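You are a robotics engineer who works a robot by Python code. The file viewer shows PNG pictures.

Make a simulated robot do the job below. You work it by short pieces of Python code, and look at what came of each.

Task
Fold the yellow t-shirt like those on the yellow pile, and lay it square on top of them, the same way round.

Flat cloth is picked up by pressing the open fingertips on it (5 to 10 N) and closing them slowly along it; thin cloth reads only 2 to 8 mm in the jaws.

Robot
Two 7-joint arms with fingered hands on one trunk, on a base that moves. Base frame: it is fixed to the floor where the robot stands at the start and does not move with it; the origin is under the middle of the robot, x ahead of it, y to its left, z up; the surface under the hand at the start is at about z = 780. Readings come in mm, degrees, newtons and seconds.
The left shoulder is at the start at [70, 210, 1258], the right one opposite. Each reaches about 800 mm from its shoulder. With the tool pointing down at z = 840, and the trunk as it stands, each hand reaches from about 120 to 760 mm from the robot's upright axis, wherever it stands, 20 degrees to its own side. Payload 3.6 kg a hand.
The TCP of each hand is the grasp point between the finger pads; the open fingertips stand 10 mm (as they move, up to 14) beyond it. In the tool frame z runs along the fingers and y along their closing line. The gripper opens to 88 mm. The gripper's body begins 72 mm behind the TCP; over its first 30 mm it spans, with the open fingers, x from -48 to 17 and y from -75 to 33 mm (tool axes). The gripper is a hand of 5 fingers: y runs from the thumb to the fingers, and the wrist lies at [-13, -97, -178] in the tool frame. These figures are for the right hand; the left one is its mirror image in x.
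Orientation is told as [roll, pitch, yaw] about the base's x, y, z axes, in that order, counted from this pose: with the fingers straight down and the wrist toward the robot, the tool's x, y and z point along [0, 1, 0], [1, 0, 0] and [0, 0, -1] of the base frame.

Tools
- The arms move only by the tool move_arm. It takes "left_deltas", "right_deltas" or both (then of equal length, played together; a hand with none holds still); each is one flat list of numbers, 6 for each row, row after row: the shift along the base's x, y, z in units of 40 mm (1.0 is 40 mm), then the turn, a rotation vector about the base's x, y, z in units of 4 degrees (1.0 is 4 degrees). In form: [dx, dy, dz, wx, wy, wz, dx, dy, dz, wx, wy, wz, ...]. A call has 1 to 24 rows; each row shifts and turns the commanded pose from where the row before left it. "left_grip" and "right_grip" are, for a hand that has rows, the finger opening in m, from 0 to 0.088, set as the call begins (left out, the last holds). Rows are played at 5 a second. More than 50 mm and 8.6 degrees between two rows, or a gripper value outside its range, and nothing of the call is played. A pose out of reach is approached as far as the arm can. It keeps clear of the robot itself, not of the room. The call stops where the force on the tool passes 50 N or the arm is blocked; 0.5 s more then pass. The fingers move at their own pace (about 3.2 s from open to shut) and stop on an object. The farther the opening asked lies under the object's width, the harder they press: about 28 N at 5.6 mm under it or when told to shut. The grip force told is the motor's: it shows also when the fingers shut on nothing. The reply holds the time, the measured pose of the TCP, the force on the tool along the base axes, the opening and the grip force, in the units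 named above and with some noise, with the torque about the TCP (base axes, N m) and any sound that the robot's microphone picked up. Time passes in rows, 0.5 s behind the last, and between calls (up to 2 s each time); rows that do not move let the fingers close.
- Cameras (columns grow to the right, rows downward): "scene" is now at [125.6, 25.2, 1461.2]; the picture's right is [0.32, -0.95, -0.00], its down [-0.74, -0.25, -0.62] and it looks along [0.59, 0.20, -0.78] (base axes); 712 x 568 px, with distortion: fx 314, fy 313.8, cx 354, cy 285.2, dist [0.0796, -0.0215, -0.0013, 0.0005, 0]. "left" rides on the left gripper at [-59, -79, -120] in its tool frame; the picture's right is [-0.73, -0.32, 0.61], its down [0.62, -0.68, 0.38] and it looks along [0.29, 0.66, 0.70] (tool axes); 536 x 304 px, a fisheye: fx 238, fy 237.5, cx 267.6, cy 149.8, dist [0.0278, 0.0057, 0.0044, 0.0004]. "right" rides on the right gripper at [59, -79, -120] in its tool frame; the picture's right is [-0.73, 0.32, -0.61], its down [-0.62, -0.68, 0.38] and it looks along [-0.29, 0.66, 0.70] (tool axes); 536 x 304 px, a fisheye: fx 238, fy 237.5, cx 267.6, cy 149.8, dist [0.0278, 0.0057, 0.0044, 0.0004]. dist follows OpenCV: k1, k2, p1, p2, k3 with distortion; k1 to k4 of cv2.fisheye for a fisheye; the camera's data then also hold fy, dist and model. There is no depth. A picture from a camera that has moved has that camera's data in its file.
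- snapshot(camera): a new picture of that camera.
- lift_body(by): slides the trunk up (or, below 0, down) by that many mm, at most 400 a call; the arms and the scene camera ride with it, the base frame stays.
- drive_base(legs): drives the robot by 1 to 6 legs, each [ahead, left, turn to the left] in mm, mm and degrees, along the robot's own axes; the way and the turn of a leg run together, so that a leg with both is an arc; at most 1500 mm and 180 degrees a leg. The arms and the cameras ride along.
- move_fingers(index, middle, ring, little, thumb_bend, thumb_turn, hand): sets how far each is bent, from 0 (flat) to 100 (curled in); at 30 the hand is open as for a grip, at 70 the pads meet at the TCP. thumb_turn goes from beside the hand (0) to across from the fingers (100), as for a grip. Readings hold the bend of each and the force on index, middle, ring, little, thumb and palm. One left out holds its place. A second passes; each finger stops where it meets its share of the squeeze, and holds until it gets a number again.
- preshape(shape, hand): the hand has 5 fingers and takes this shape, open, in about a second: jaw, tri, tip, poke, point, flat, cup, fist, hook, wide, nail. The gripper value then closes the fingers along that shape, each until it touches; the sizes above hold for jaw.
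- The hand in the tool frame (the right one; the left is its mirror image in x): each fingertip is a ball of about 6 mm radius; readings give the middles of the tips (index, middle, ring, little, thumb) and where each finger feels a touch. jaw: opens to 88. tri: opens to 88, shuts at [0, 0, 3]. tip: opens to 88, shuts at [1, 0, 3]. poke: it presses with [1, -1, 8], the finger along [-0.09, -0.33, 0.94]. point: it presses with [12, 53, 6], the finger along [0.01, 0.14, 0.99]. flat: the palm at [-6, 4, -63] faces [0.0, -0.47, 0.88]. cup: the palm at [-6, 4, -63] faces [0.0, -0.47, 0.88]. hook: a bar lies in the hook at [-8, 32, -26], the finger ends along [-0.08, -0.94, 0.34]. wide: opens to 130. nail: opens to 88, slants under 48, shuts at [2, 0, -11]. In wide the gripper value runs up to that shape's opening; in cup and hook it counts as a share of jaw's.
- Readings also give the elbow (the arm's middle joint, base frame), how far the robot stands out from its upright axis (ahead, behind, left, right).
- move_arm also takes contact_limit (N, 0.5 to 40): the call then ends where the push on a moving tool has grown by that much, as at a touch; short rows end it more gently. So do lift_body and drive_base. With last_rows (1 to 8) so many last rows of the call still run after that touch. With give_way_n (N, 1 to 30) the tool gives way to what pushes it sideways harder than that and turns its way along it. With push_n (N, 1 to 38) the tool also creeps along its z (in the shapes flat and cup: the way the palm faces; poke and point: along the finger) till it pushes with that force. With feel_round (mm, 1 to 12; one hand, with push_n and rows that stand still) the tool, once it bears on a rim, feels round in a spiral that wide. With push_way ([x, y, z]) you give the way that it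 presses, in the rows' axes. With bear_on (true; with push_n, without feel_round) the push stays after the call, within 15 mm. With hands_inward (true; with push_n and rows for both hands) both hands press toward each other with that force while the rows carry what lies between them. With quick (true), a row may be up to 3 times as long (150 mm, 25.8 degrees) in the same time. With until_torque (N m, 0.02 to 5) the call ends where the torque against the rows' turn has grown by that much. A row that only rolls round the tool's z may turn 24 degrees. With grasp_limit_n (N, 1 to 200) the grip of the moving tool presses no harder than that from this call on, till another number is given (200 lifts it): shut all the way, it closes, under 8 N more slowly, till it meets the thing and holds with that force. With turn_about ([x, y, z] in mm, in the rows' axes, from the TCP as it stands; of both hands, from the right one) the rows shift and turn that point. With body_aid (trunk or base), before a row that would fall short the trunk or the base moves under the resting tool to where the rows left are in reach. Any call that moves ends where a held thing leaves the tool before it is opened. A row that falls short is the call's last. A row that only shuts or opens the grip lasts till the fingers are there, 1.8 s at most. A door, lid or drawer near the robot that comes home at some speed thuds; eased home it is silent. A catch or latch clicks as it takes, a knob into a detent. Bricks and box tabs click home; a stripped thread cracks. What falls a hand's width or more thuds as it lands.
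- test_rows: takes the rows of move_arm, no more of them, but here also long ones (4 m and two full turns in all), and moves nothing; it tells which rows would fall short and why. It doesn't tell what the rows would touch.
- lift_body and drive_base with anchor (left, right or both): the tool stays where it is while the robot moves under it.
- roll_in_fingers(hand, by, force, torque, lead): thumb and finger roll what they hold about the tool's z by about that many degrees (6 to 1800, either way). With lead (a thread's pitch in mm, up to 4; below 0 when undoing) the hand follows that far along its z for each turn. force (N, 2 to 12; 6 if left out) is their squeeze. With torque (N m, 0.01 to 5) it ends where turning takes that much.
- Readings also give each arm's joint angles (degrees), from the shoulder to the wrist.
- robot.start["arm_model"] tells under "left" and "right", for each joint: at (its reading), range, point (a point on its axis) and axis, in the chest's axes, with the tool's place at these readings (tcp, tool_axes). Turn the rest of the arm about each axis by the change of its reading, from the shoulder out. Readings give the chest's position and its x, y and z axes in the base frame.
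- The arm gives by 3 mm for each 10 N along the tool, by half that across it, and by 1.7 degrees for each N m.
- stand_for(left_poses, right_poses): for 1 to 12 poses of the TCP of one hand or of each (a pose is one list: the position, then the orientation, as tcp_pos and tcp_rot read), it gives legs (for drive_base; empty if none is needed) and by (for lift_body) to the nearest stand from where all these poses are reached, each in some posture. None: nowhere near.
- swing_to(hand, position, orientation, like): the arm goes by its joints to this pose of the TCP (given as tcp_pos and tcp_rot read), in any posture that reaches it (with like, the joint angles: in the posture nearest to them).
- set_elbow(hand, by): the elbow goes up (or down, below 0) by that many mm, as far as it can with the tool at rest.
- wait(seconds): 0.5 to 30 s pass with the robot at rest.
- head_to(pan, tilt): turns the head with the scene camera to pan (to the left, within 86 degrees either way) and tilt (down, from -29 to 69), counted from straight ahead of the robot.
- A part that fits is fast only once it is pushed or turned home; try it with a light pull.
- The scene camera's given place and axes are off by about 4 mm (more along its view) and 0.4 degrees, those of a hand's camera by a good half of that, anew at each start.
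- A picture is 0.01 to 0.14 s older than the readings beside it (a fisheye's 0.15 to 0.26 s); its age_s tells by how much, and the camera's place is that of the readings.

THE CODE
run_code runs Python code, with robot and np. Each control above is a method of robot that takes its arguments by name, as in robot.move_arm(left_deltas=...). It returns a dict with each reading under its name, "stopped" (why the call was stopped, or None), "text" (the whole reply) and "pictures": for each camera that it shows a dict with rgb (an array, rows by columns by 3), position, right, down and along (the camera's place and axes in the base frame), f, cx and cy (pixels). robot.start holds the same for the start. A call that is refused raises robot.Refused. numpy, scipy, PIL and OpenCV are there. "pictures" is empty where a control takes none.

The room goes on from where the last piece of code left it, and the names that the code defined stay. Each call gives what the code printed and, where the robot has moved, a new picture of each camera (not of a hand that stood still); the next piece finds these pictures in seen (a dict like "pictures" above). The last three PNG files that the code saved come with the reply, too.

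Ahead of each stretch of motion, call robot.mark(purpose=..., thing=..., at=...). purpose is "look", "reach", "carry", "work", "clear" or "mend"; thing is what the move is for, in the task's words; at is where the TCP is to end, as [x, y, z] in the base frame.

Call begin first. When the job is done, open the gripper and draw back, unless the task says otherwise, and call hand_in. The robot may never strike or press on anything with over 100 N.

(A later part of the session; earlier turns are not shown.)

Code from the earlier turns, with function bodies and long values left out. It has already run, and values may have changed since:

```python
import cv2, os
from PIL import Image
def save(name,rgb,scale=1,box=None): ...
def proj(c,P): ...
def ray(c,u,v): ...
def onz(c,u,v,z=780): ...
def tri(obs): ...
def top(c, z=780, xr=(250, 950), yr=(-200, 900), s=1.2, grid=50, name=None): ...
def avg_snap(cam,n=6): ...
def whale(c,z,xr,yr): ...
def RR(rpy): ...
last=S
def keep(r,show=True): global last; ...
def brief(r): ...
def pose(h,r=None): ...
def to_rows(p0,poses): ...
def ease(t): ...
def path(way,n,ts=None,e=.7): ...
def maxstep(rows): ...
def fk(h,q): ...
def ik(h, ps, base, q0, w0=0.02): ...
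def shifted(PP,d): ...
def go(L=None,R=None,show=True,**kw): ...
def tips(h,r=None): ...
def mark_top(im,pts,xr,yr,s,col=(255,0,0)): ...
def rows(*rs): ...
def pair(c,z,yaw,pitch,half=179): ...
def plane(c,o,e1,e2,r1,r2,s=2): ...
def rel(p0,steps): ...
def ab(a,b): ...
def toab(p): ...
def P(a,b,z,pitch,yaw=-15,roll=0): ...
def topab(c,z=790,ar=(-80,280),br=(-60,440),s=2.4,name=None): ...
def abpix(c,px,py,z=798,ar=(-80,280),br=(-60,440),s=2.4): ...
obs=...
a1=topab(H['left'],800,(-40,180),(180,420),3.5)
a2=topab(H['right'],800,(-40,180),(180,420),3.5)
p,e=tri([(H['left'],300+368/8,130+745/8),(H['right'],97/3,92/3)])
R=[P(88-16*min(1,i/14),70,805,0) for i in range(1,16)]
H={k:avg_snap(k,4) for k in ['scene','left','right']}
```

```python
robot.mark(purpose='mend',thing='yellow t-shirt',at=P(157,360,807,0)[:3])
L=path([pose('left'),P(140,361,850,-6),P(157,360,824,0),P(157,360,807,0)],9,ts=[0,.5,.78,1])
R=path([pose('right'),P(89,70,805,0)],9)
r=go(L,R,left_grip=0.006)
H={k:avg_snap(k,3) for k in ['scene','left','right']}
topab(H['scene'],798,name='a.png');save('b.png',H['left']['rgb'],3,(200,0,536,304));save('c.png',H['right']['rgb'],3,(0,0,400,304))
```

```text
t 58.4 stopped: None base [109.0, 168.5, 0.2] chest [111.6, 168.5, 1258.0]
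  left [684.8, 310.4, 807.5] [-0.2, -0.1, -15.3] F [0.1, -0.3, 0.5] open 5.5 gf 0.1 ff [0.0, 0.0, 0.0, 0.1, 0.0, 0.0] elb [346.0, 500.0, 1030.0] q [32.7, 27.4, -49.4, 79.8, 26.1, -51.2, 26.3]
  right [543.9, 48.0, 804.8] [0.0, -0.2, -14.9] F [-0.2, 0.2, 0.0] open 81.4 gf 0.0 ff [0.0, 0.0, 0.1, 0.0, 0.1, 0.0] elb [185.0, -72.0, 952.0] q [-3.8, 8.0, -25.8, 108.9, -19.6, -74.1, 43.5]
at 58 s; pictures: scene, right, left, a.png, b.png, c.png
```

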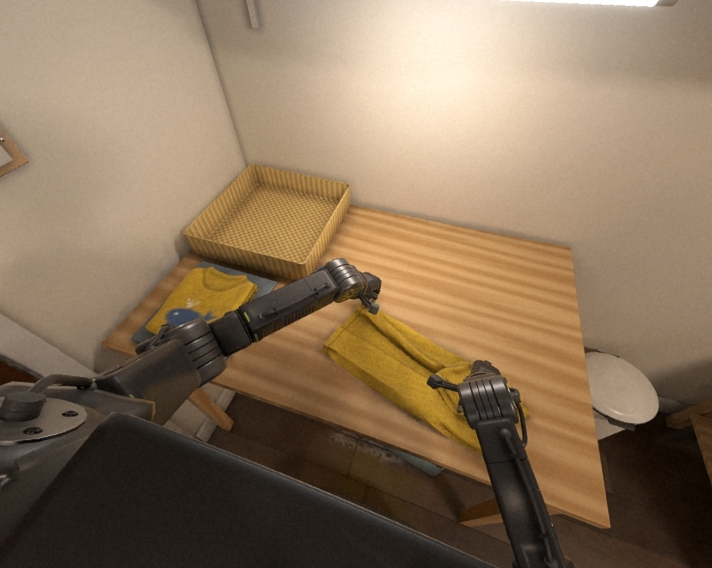

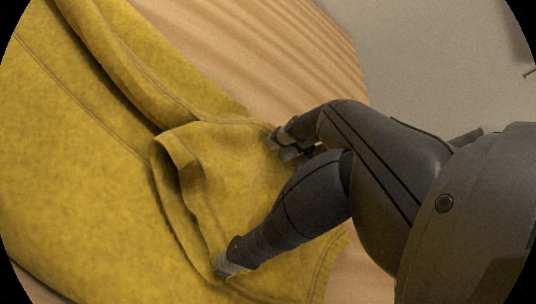

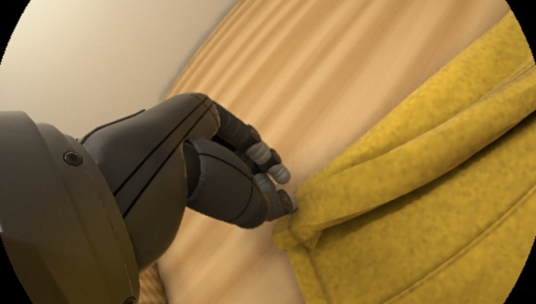

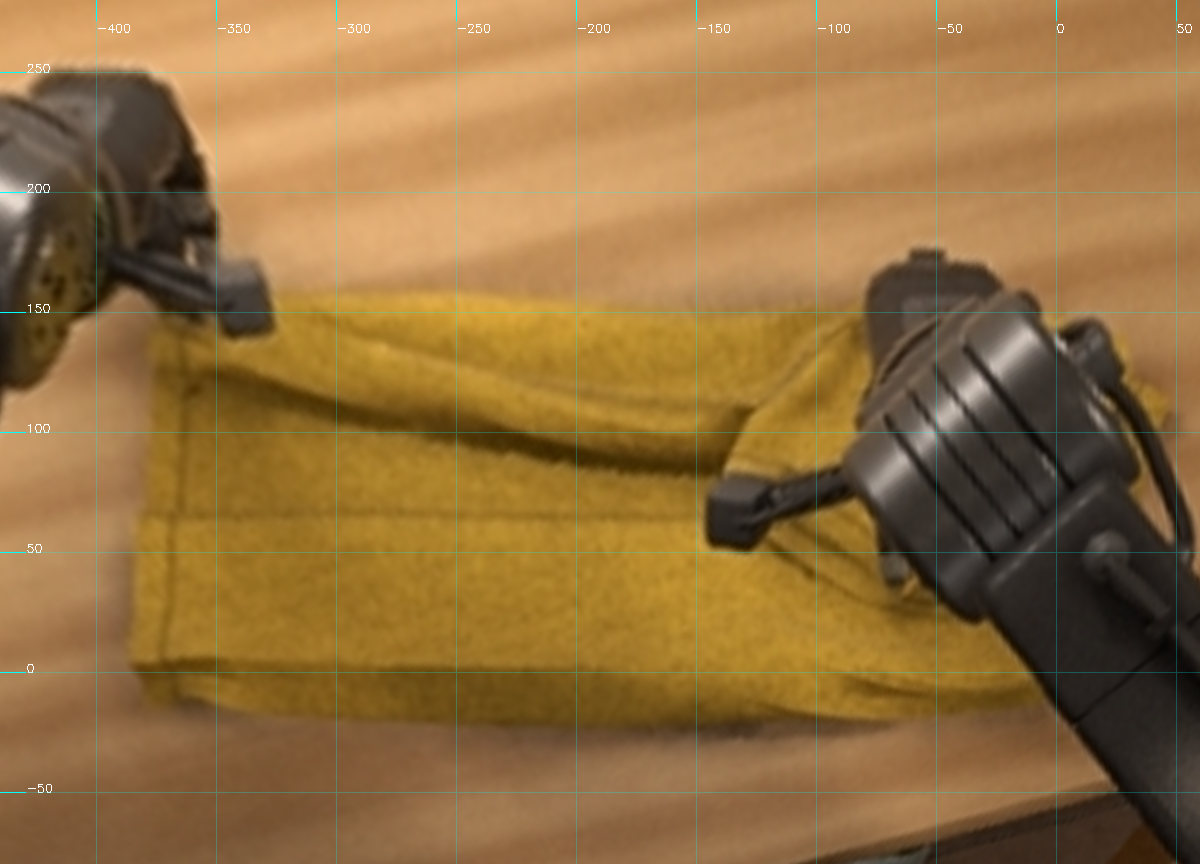

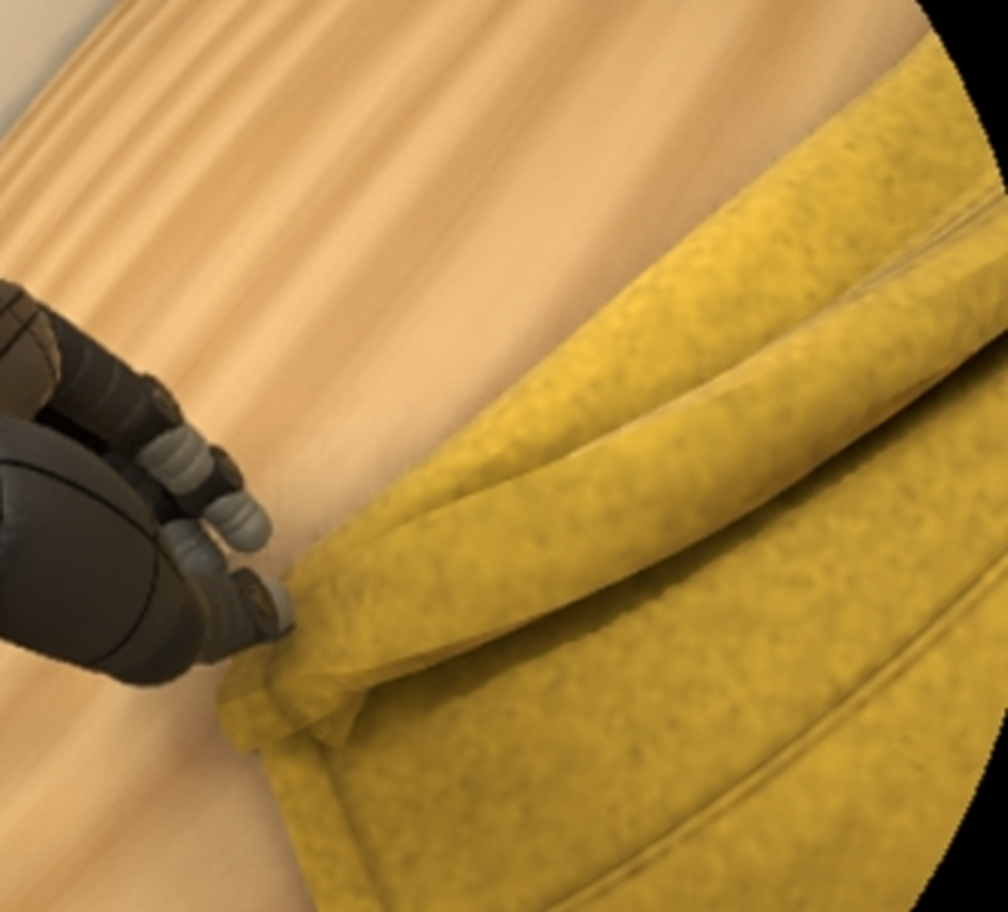

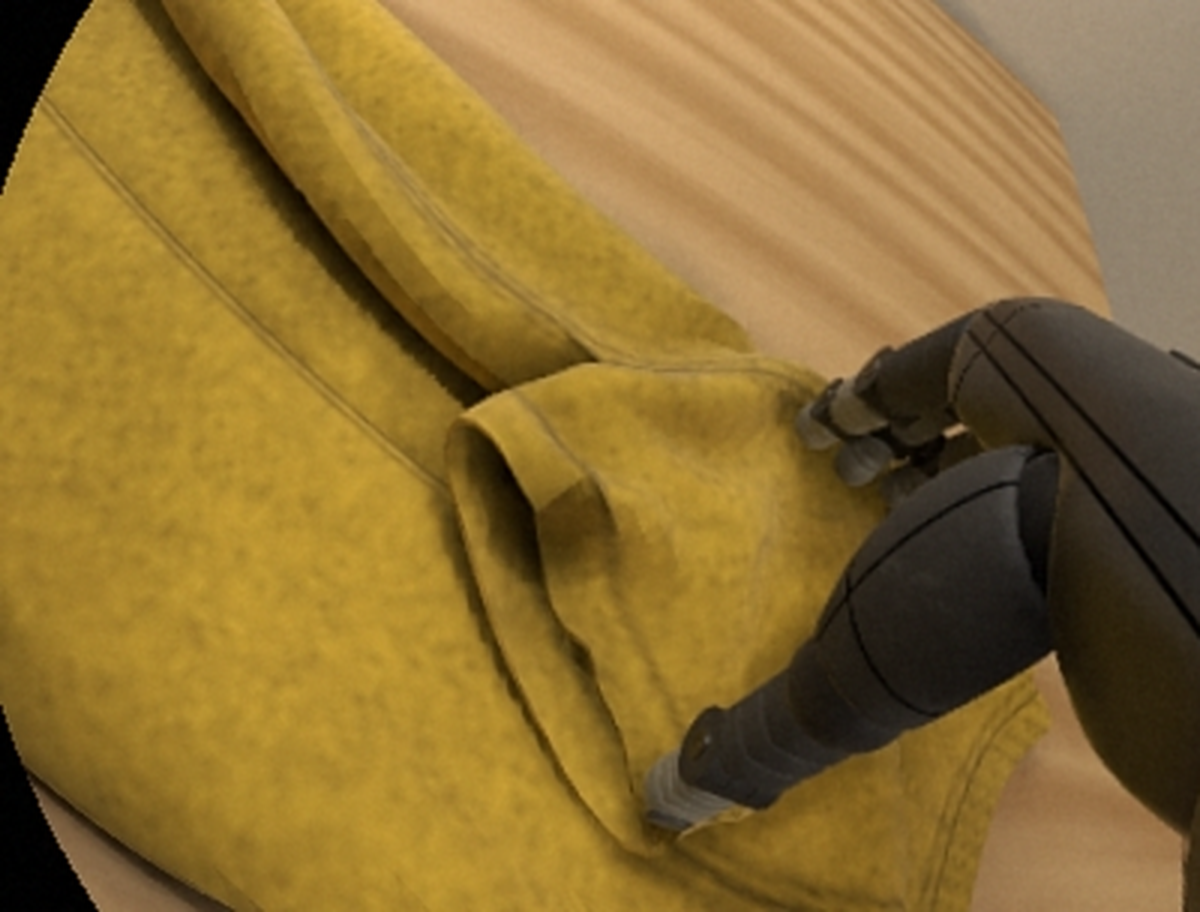

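```python
L=[]
for i in range(1,11):
    t=i*.2;h=min(9+13.5*t,34);f=166-18*min(1,t/1.2)
    L.append(P(f-h,360,807-2*min(1,t/1.2),0))
R=path([pose('right'),P(82,70,808,0),P(76,62,828,0),P(58,16,826,-2)],10,ts=[0,.25,.5,1])
robot.mark(purpose='mend',thing='yellow t-shirt',at=L[-1][:3])
r=go(L[:4],R[:4],left_grip=0.056,show=False)
r=go(L[4:],R[4:],right_grip=0.04)
H={k:avg_snap(k,4) for k in ['scene','left','right']}
topab(H['scene'],798,name='a.png');save('b.png',H['left']['rgb'],3,(200,0,536,304));save('c.png',H['right']['rgb'],3,(0,0,400,304))
```

```text
t 61.9 stopped: None base [109.0, 168.5, 0.2] chest [111.1, 168.5, 1257.5]
  left [643.8, 321.5, 805.0] [-0.2, 0.0, -15.3] F [0.5, -0.7, 0.0] open 53.6 gf 0.0 ff [0.0, 0.1, 0.0, 0.1, 0.0, 0.0] elb [317.0, 528.0, 1027.0] q [27.1, 33.2, -49.5, 90.1, 23.7, -52.5, 31.0]
  right [500.0, 3.7, 825.9] [-0.1, -2.0, -15.3] F [0.1, 0.2, 0.3] open 39.2 gf 0.1 ff [0.1, 0.0, 0.1, 0.0, 0.0, 0.0] elb [135.0, -109.0, 960.0] q [-13.6, 14.5, -21.7, 122.0, -17.9, -74.4, 42.7]
at 62 s; pictures: scene, right, left, a.png, b.png, c.png
```

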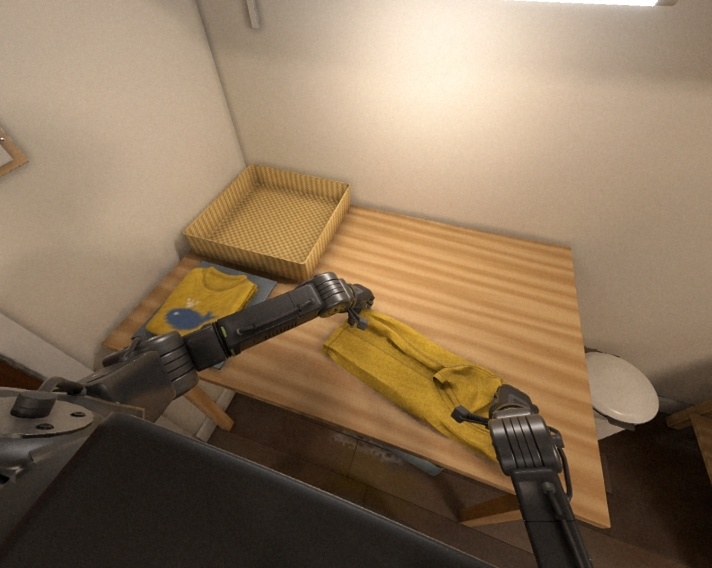

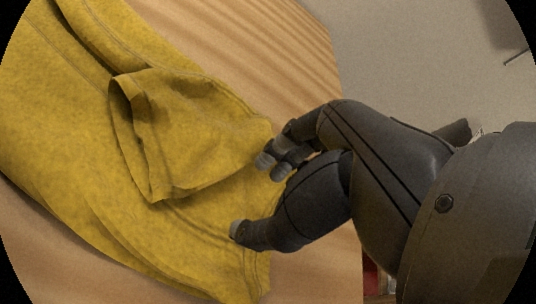

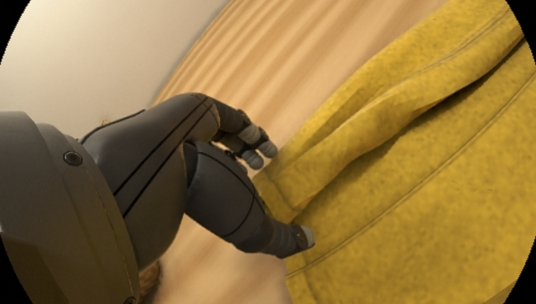

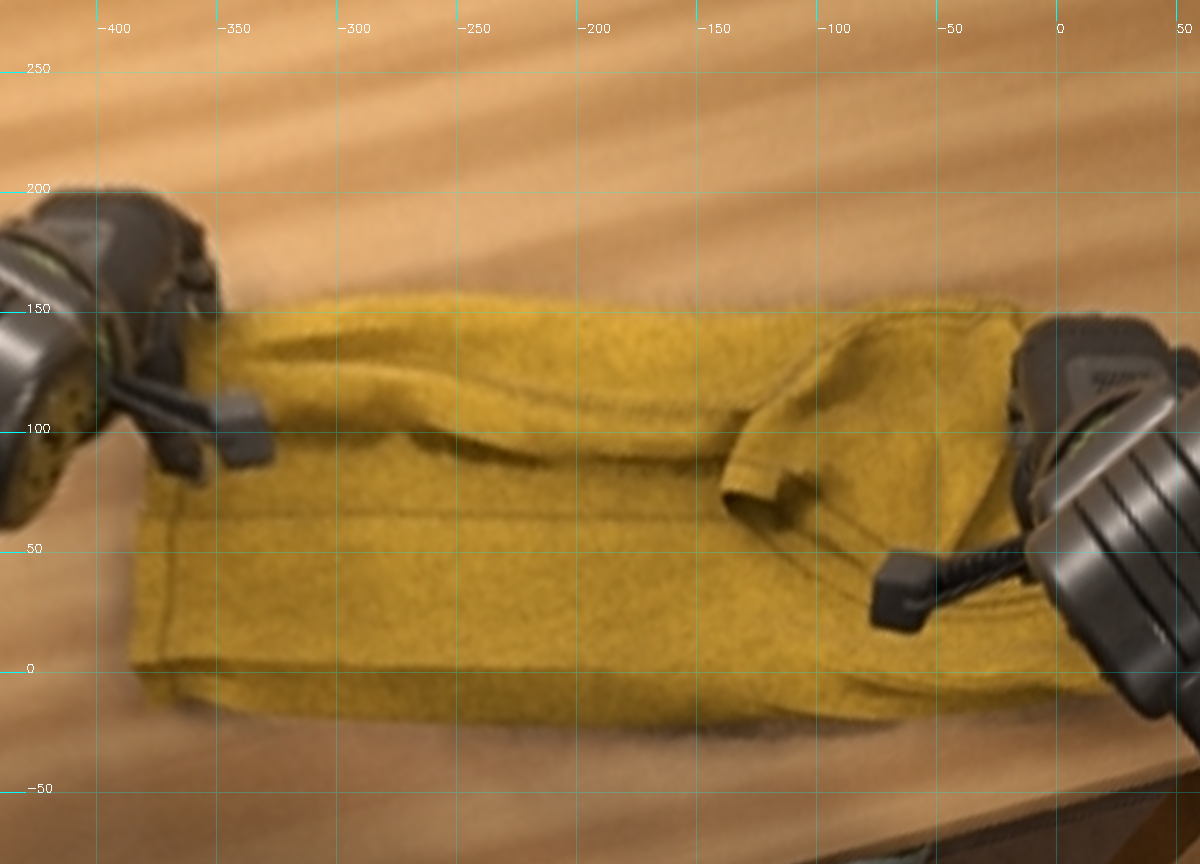

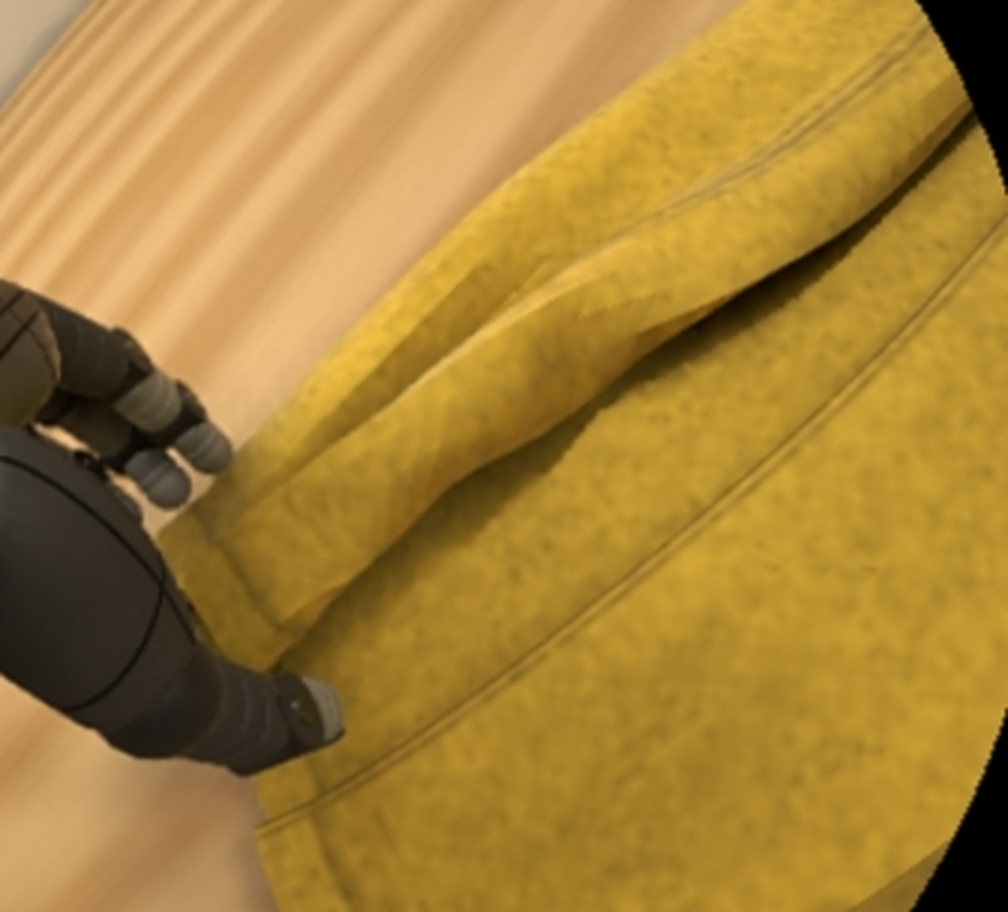

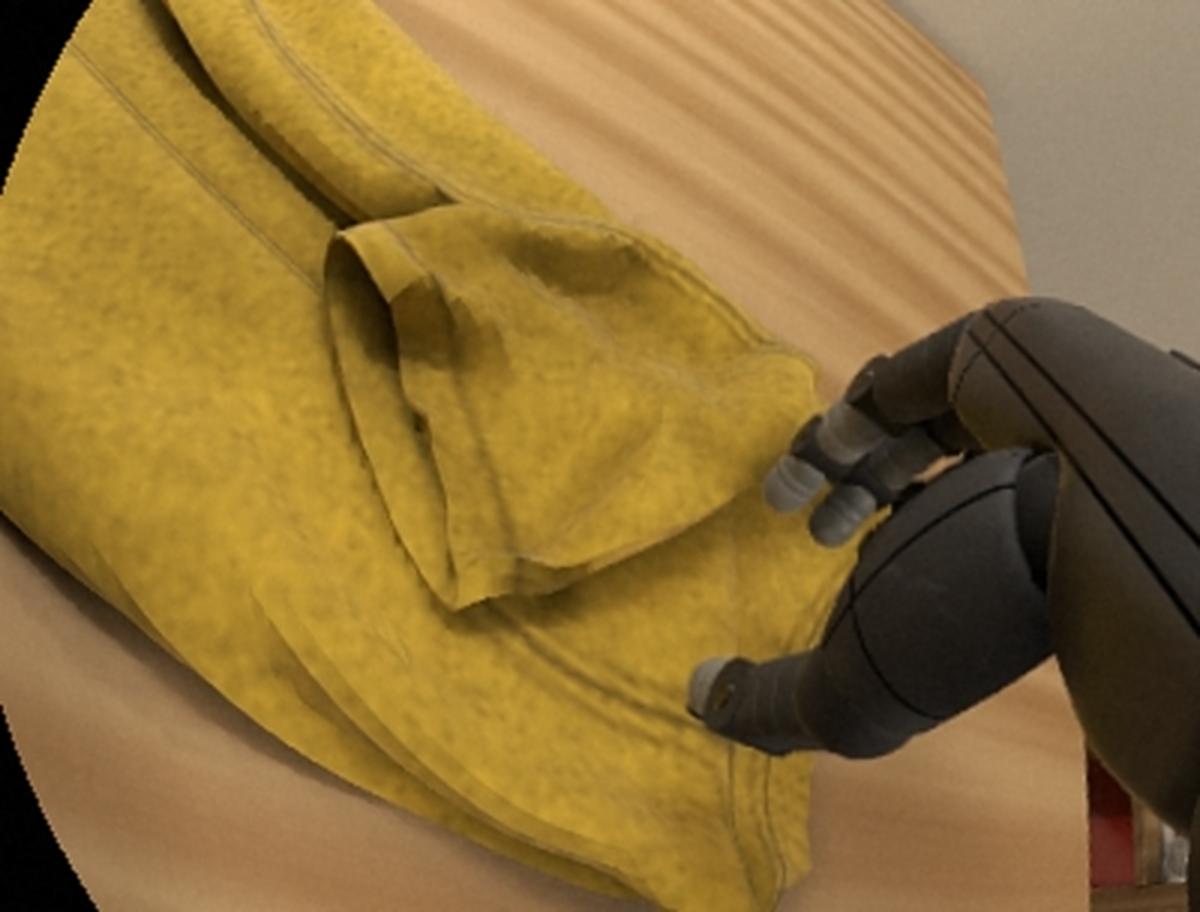

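```python
Lg=P(15,366,791,0,-105);Rg=P(120,360,791,0,75)
def arc(a,b0,bf,yaw,sg,N=16,zend=816,bend=None):
    out=[]
    for t in path([[0],[1]],N)[:,0]:
        th=np.pi*t;r=(b0-bf)-(18 if t<.5 else 12)*abs(np.sin(2*th))
        out.append(P(a,bf+r*np.cos(th),791+r*np.sin(th)*.97+(zend-791)*t**2,sg*30*t,yaw))
    return out
LL=[P(15,366,830,0,-105),Lg]+arc(15,366,184,-105,1,6);RRr=[P(90,200,900,0,30),P(120,360,830,0,75),Rg]+arc(120,360,181,75,-1,6)
LL=[LL[0]]+LL
t=robot.test_rows(left_deltas=to_rows(pose('left'),LL),right_deltas=to_rows(pose('right'),RRr));print(t['text'][:900])
for h,PP in [('left',LL),('right',RRr)]:
    q=np.array(last[h+'_joint angles'])
    for p in PP:
        q,e,ea,pts=ik(h,p,(109,168.5,0.2,1258),q);print(h,np.round(p),q.round(),round(e,1),round(ea,1),pts[3].round(),pts[5].round())
```

```text
every row is in reach
left fingertips at the last pose, as now bent (base frame): [[442.0, -24.0, 797.0], [456.0, -27.0, 797.0], [469.0, -33.0, 800.0], [479.0, -40.0, 809.0], [462.0, 32.0, 832.0]]
right fingertips at the last pose, as now bent (base frame): [[558.0, 0.0, 826.0], [571.0, -4.0, 826.0], [584.0, -9.0, 829.0], [596.0, -16.0, 839.0], [551.0, -45.0, 800.0]]
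left [ 549.  353.  830.    0.    0. -105.] [ 34.  43. -51.  84.  90. -74. -83.] 0.0 0.0 [ 329.  568. 1069.] [ 586.  444. 1008.]
left [ 549.  353.  830.    0.    0. -105.] [ 39.  45. -61.  84.  95. -69. -83.] 0.0 0.0 [ 339.  578. 1087.] [ 586.  444. 1008.]
left [ 549.  353.  791.    0.    0. -105.] [ 40.  43. -67.  77.  98. -64. -89.] 0.0 0.0 [ 346.  566. 1081.] [586. 444. 969.]
left [ 545.  336.  841.    0.    3. -105.] [ 47.  47. -72.  90.  96. -63. -76.] 0.0 0.0 [ 354.  583. 1110.] [ 579.  417. 1024.]
left [ 530.  281.  914.    0.    8. -105.] [ 60.  46. -80. 105.  90. -65. -53.] 0.0 0.0 [ 386.  577. 1146.] [ 560.  345. 1104.]
left [ 502.  178.  974.    0.   15. -105.] [ 76.  29. -91. 110.  86. -67. -26.] 0.0 0.0 [ 453.  503. 1193.] [ 527.  220. 1171.]
left [ 474.   71.  930.    0.   22. -105.] [  78.    5. -101.   97.   80.  -64.  -13.] 0.0 0.0 [ 481.  377. 1192.] [ 492.   91. 1131.]
left [ 459.   16.  862.    0.   27. -105.] [  72.  -10. -108.   78.   77.  -63.  -13.] 0.0 0.0 [ 460.  295. 1157.] [ 472.   18. 1065.]
left [ 455.    2.  816.    0.   30. -105.] [  64.  -16. -109.   65.   73.  -64.  -17.] 0.0 0.0 [ 434.  264. 1125.] [ 466.   -6. 1018.]
right [579. 174. 900.   0.   0.  30.] [ 21.  11. -42. 108.  13. -79.  17.] 0.0 0.0 [309. -85. 981.] [ 501.  114. 1078.]
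right [649. 320. 830.   0.   0.  75.] [ 46. -15. -43.  38.  47. -55. -47.] 0.0 0.0 [ 405.   55. 1071.] [ 636.  223. 1008.]
right [649. 320. 791.   0.   0.  75.] [ 52. -22. -42.  13.  58. -43. -63.] 0.7 0.2 [ 413.   90. 1106.] [635. 223. 969.]
right [644. 303. 840.   0.  -3.  75.] [ 44.  -6. -51.  51.  55. -54. -42.] 0.0 0.0 [ 406.   13. 1055.] [ 629.  197. 1013.]
right [630. 249. 912.   0.  -8.  75.] [ 42.  10. -52.  79.  60. -60. -31.] 0.0 0.0 [ 402.  -75. 1045.] [ 611.  128. 1074.]
right [603. 147. 971.   0. -15.  75.] [ 39.  31. -46. 101.  75. -59. -31.] 0.0 0.0 [ 369. -185. 1058.] [ 579.    9. 1117.]
right [575.  43. 927.   0. -22.  75.] [ 21.  45. -34. 102.  95. -54. -57.] 0.0 0.0 [ 289. -249. 1055.] [ 547. -111. 1057.]
right [560. -11. 861.   0. -27.  75.] [ 11.  44. -26.  89. 109. -57. -82.] 0.0 0.0 [ 252. -247. 1037.] [ 529. -176.  976.]
right [556. -25. 816.   0. -30.  75.] [ 10.  40. -26.  77. 114. -60. -96.] 0.0 0.0 [ 251. -230. 1023.] [ 524. -196.  921.]
at 62 s; pictures: scene
```

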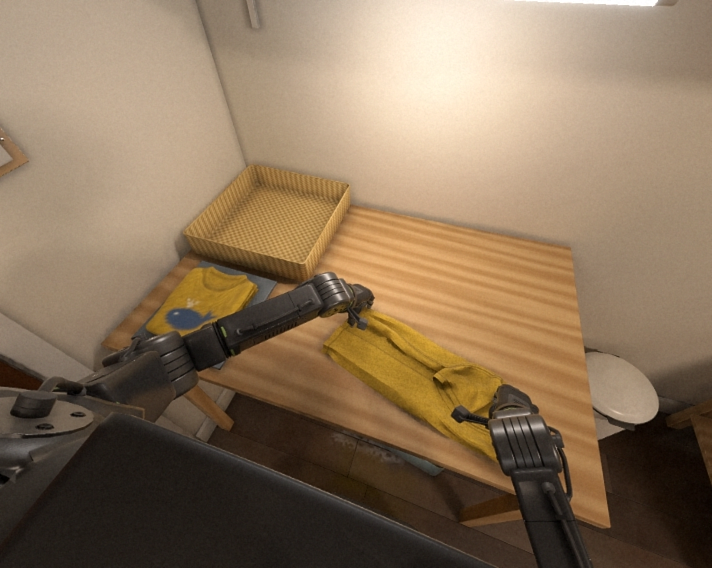

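```python
robot.mark(purpose='mend',thing='yellow t-shirt',at=P(19,16,802.5,-10)[:3])
R=path([pose('right'),P(50,16,804,-10),P(47,16,802.5,-10),P(19,16,802.5,-10)],16,ts=[0,.35,.45,1],e=.4)
L=path([pose('left'),P(112,361,826,0,-22),P(60,366,842,0,-65),P(15,366,826,0,-105)],16,ts=[0,.2,.58,1],e=.4)
print(maxstep(to_rows(pose('left'),L)))
r=go(L[:3],R[:3],show=False)
r=go(L[3:],R[3:],left_grip=.022)
H={k:avg_snap(k,4) for k in ['scene','left','right']}
topab(H['scene'],798,name='a.png');save('b.png',H['left']['rgb'],3,(200,0,536,304));save('c.png',H['right']['rgb'],3,(0,0,400,304))
```

```text
(np.float64(13.5), np.float64(10.2))
Traceback (most recent call last):
  File "code34", line 7, in <module>
    r=go(L[3:],R[3:],left_grip=.022)
  File "code9", line 6, in go
    return keep(robot.move_arm(**a,**kw),show)
                ~~~~~~~~~~~~~~^^^^^^^^^^
Refused: row 4 steps farther than a row can; nothing moved
at 63 s; pictures: scene, right, left
```

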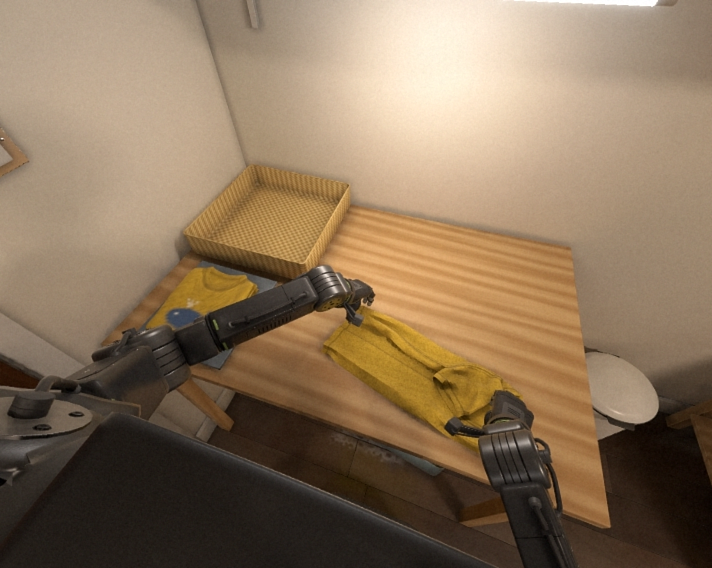

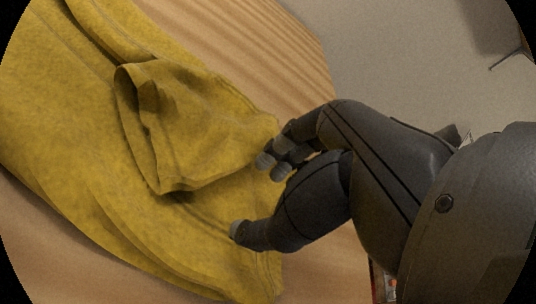

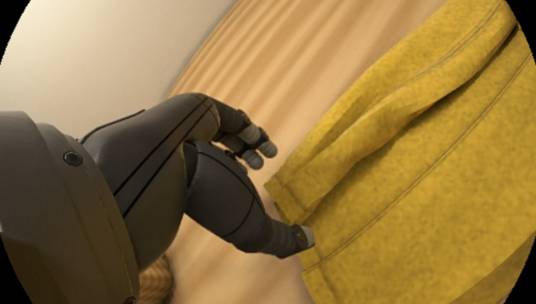

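```python
brief(last)
R=path([pose('right'),P(50,16,804,-10),P(47,16,802.5,-10),P(19,16,802.5,-10)],14,ts=[0,.22,.33,1],e=.3)
L=path([pose('left'),P(62,365,838,0,-61),P(15,366,824,0,-105)],14,ts=[0,.5,1],e=.3)
print(maxstep(to_rows(pose('left'),L)))
r=go(L,R,left_grip=.022)
H={k:avg_snap(k,4) for k in ['scene','left','right']}
topab(H['scene'],798,name='a.png');save('b.png',H['left']['rgb'],3,(200,0,536,304));save('c.png',H['right']['rgb'],3,(0,0,400,304))
```

```text
t 63.0 stopped: None base [109.0, 168.5, 0.2] chest [111.0, 168.5, 1257.5]
  left [641.8, 322.9, 822.2] [-0.1, -0.2, -19.1] F [-0.3, -0.2, 0.1] open 53.6 gf 0.2 ff [0.1, 0.0, 0.0, 0.0, 0.0, 0.1] elb [319.0, 540.0, 1036.0] q [28.3, 35.6, -49.8, 93.0, 28.0, -53.0, 27.1]
  right [497.3, 5.1, 813.3] [0.0, -6.9, -14.8] F [0.1, 0.1, 0.2] open 39.2 gf 0.0 ff [0.0, 0.0, 0.0, 0.0, 0.1, 0.1] elb [118.0, -109.0, 963.0] q [-17.0, 14.7, -22.9, 120.2, -24.3, -66.5, 46.6]
(np.float64(8.2), np.float64(7.2))
t 66.4 stopped: None base [109.0, 168.5, 0.2] chest [110.9, 168.8, 1257.4]
  left [550.1, 353.5, 823.2] [0.3, 0.0, -105.1] F [0.5, -0.6, 0.3] open 20.7 gf 0.2 ff [0.1, 0.0, 0.1, 0.0, 0.0, 0.0] elb [338.0, 577.0, 1084.0] q [39.2, 44.7, -60.7, 83.6, 94.9, -68.3, -83.7]
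  right [462.6, 14.0, 802.5] [-0.1, -10.0, -15.3] F [1.1, 0.4, 0.8] open 39.2 gf 0.0 ff [0.0, 0.0, 0.0, 0.0, 0.0, 0.1] elb [80.0, -106.0, 973.0] q [-24.3, 14.3, -25.2, 121.4, -34.1, -61.2, 52.8]
at 66 s; pictures: scene, right, left, a.png, b.png, c.png
```

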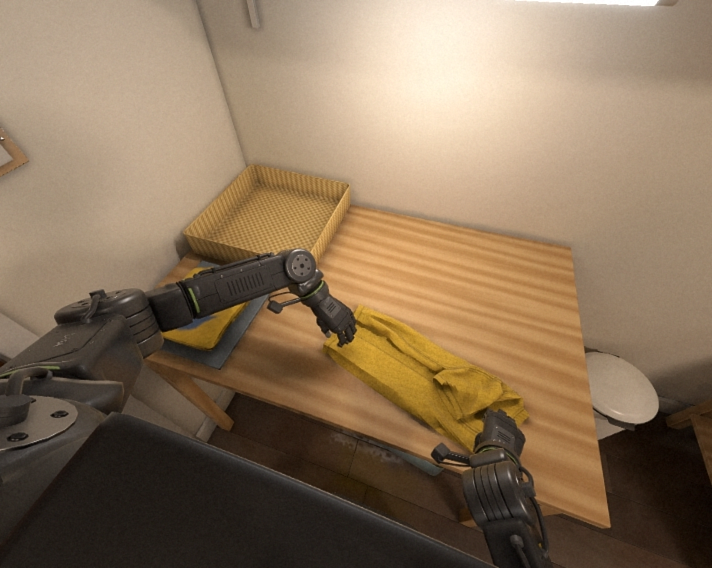

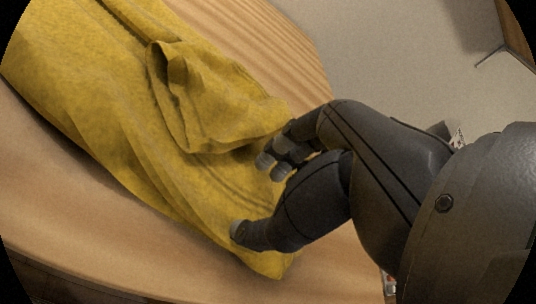

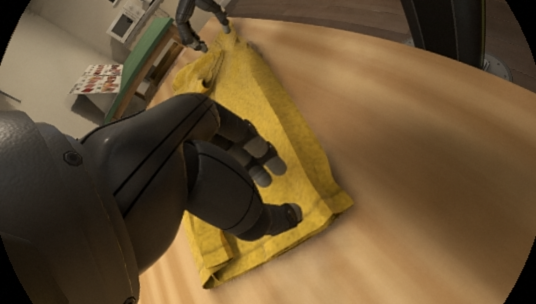

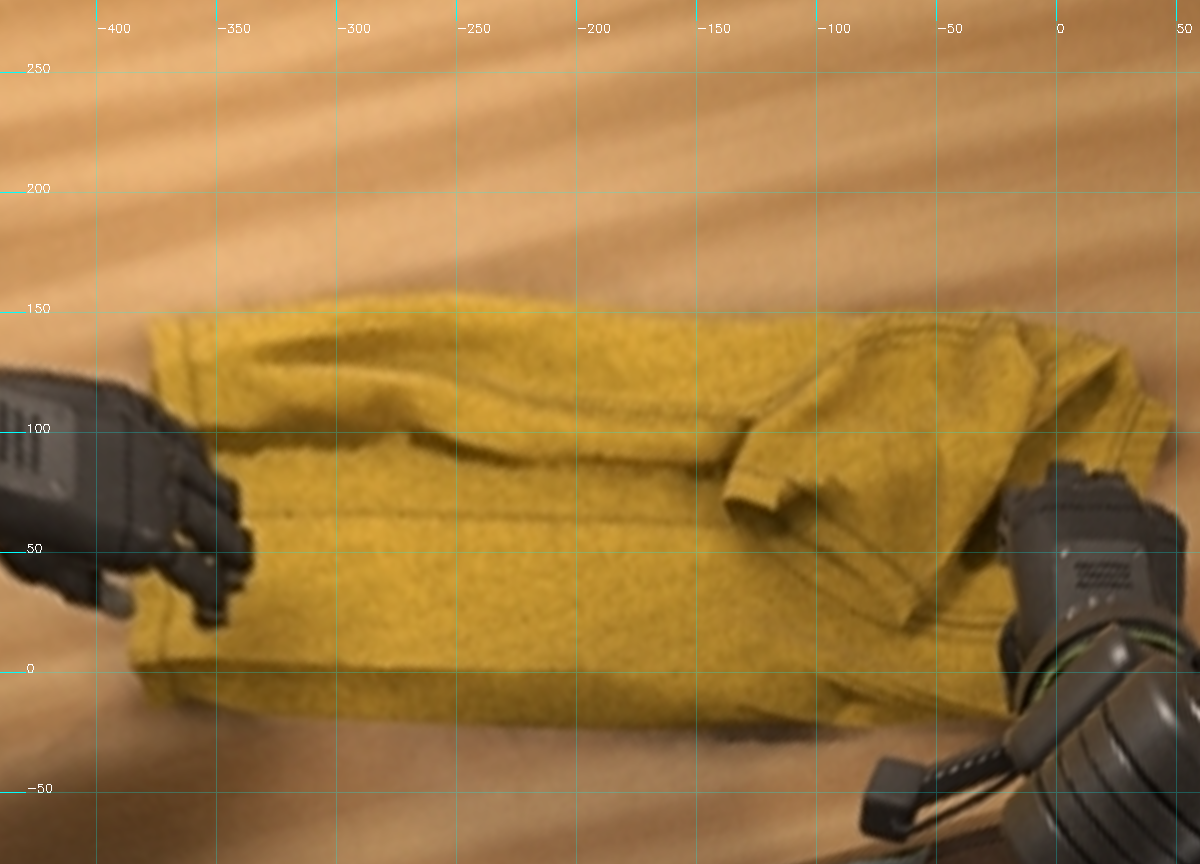

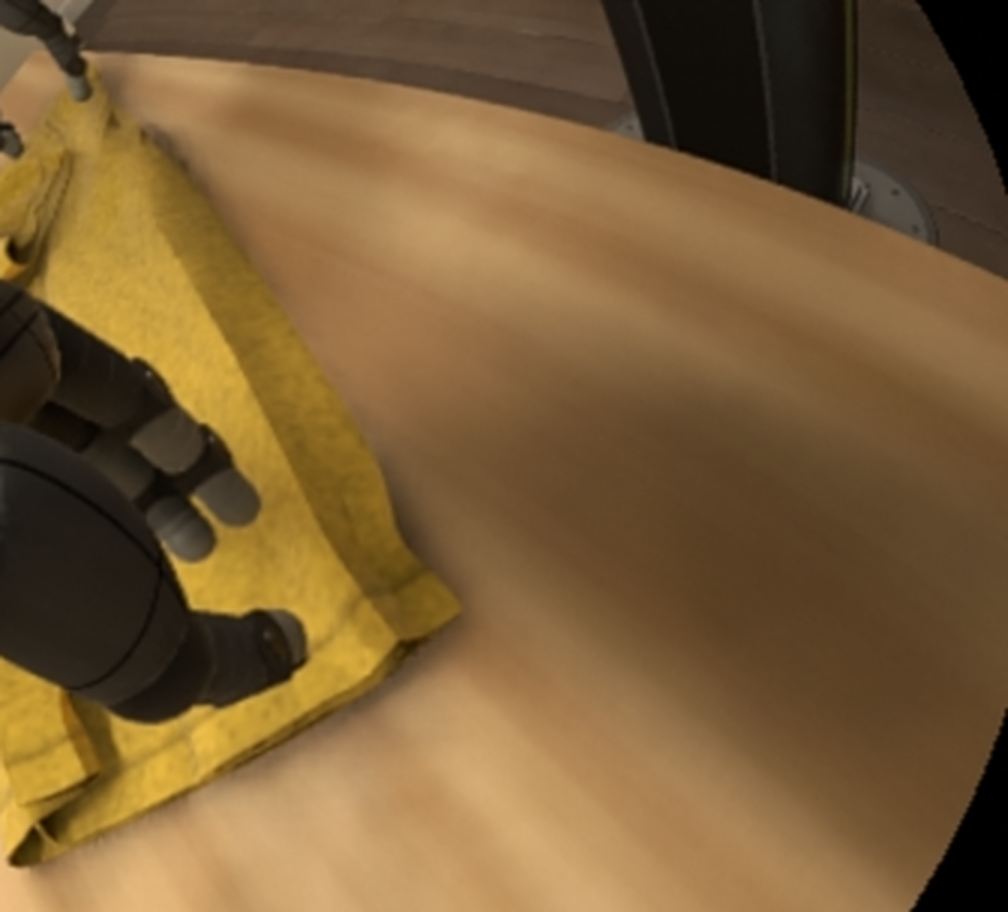

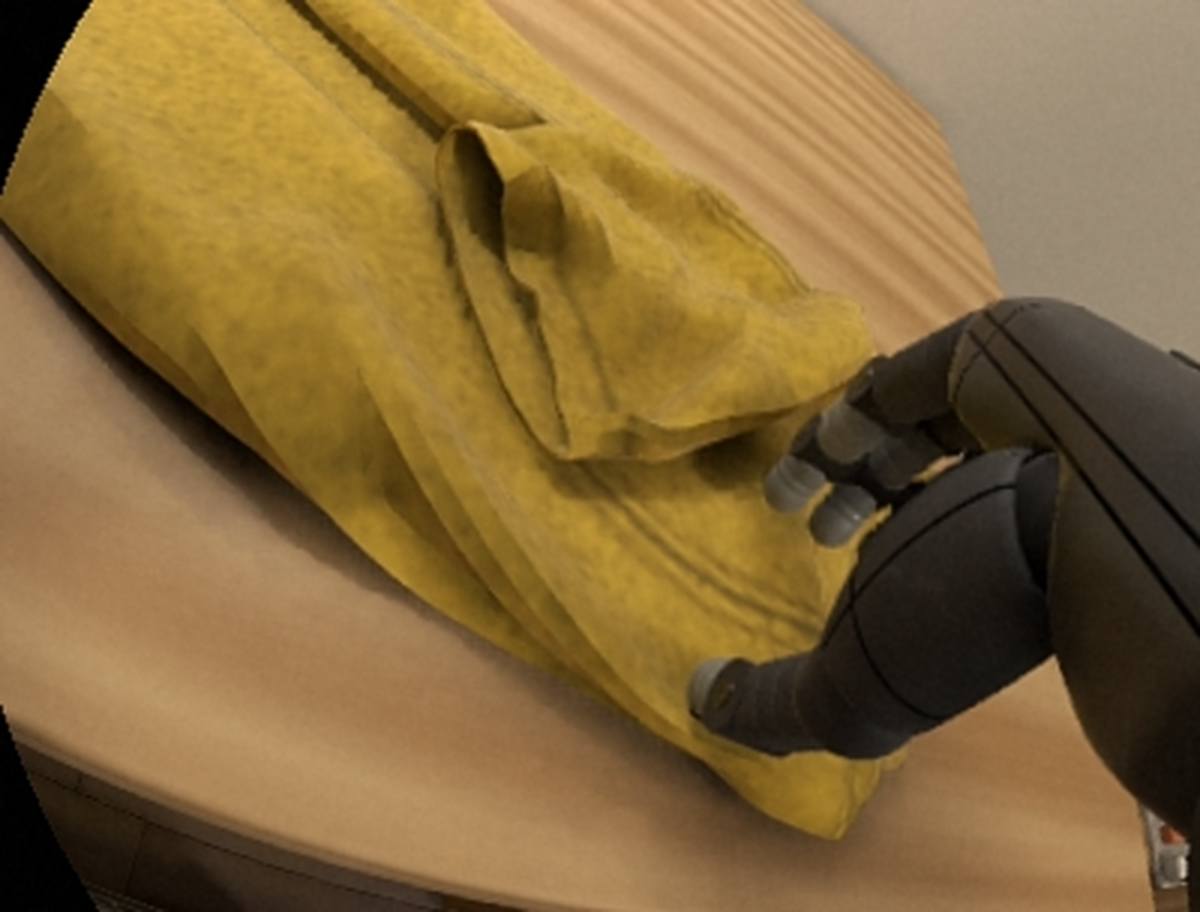

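```python
robot.mark(purpose='reach',thing='yellow t-shirt',at=P(120,360,791,0)[:3])
R=path([pose('right'),P(24,22,832,-8,-8),P(90,130,885,-3,35),P(124,280,862,0,68),P(122,360,826,0,75)],18,ts=[0,.16,.5,.8,1],e=.3)
rr=to_rows(pose('right'),R);print(maxstep(rr))
t=robot.test_rows(right_deltas=rr);print(t['text'][:60])
assert maxstep(rr)[1]<8.5 and t['text'].startswith('every')
r=go(R=R,right_grip=.022)
H={k:avg_snap(k,5) for k in ['scene','left','right']}
def tipsab(im,ar,br,s):
    for h in ['left','right']:
        for p in tips(h):
            a,b=toab(p);cv2.circle(im,(int((br[1]-b)*s),int((ar[1]-a)*s)),int(3*s),(255,0,0) if h=='left' else (0,0,255),1,cv2.LINE_AA)
    return im
topab(H['scene'],790,name='a.png')
ar=(-40,180);br=(270,430)
Image.fromarray(np.hstack([tipsab(topab(H[k],790,ar,br,3.3),ar,br,3.3) for k in ['left','right','scene']])).save('b.png')
```

```text
(np.float64(35.3), np.float64(9.4))
every row is in reach
right fingertips at the last pose, as 
Traceback (most recent call last):
  File "code36", line 6, in <module>
    assert maxstep(rr)[1]<8.5 and t['text'].startswith('every')
           ^^^^^^^^^^^^^^^^^^^^^^^^^^^^^^^^^^^^^^^^^^^^^^^^^^^^
AssertionError
at 66 s; pictures: scene
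```

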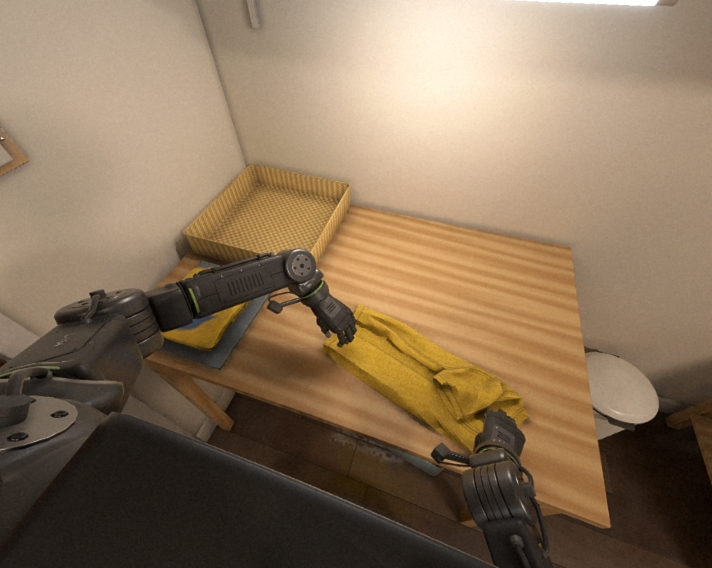

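```python
robot.mark(purpose='reach',thing='yellow t-shirt',at=P(120,360,791,0)[:3])
R=path([pose('right'),P(24,22,832,-8,-3),P(90,130,885,-3,36),P(124,280,862,0,67),P(122,360,826,0,75)],18,ts=[0,.16,.5,.8,1],e=.2)
rr=to_rows(pose('right'),R);print(maxstep(rr))
assert maxstep(rr)[1]<8.5
r=go(R=R,right_grip=.022)
H={k:avg_snap(k,5) for k in ['scene','left','right']}
def tipsab(im,ar,br,s):
    for h in ['left','right']:
        for p in tips(h):
            a,b=toab(p);cv2.circle(im,(int((br[1]-b)*s),int((ar[1]-a)*s)),int(3*s),(255,0,0) if h=='left' else (0,0,255),1,cv2.LINE_AA)
    return im
topab(H['scene'],790,name='a.png')
ar=(-40,180);br=(270,430)
Image.fromarray(np.hstack([tipsab(topab(H[k],790,ar,br,3.3),ar,br,3.3) for k in ['left','right','scene']])).save('b.png')
```

```text
(np.float64(34.0), np.float64(7.5))
t 71.6 stopped: None base [109.0, 168.5, 0.2] chest [112.6, 169.8, 1258.0]
  left [550.2, 354.0, 823.5] [0.3, 0.0, -105.1] F [0.5, -0.5, 0.8] open 20.7 gf 0.1 ff [0.1, 0.1, 0.1, 0.0, 0.0, 0.0] elb [337.0, 578.0, 1085.0] q [39.0, 44.9, -60.7, 84.1, 94.8, -68.1, -83.4]
  right [651.0, 319.9, 826.0] [0.1, -0.2, 75.1] F [0.1, -0.3, 0.8] open 22.2 gf 0.0 ff [0.0, 0.0, 0.0, 0.0, 0.1, 0.0] elb [418.0, 40.0, 1082.0] q [50.8, -10.7, -60.1, 38.3, 63.5, -49.1, -43.0]
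at 72 s; pictures: scene, right, a.png, b.png
```

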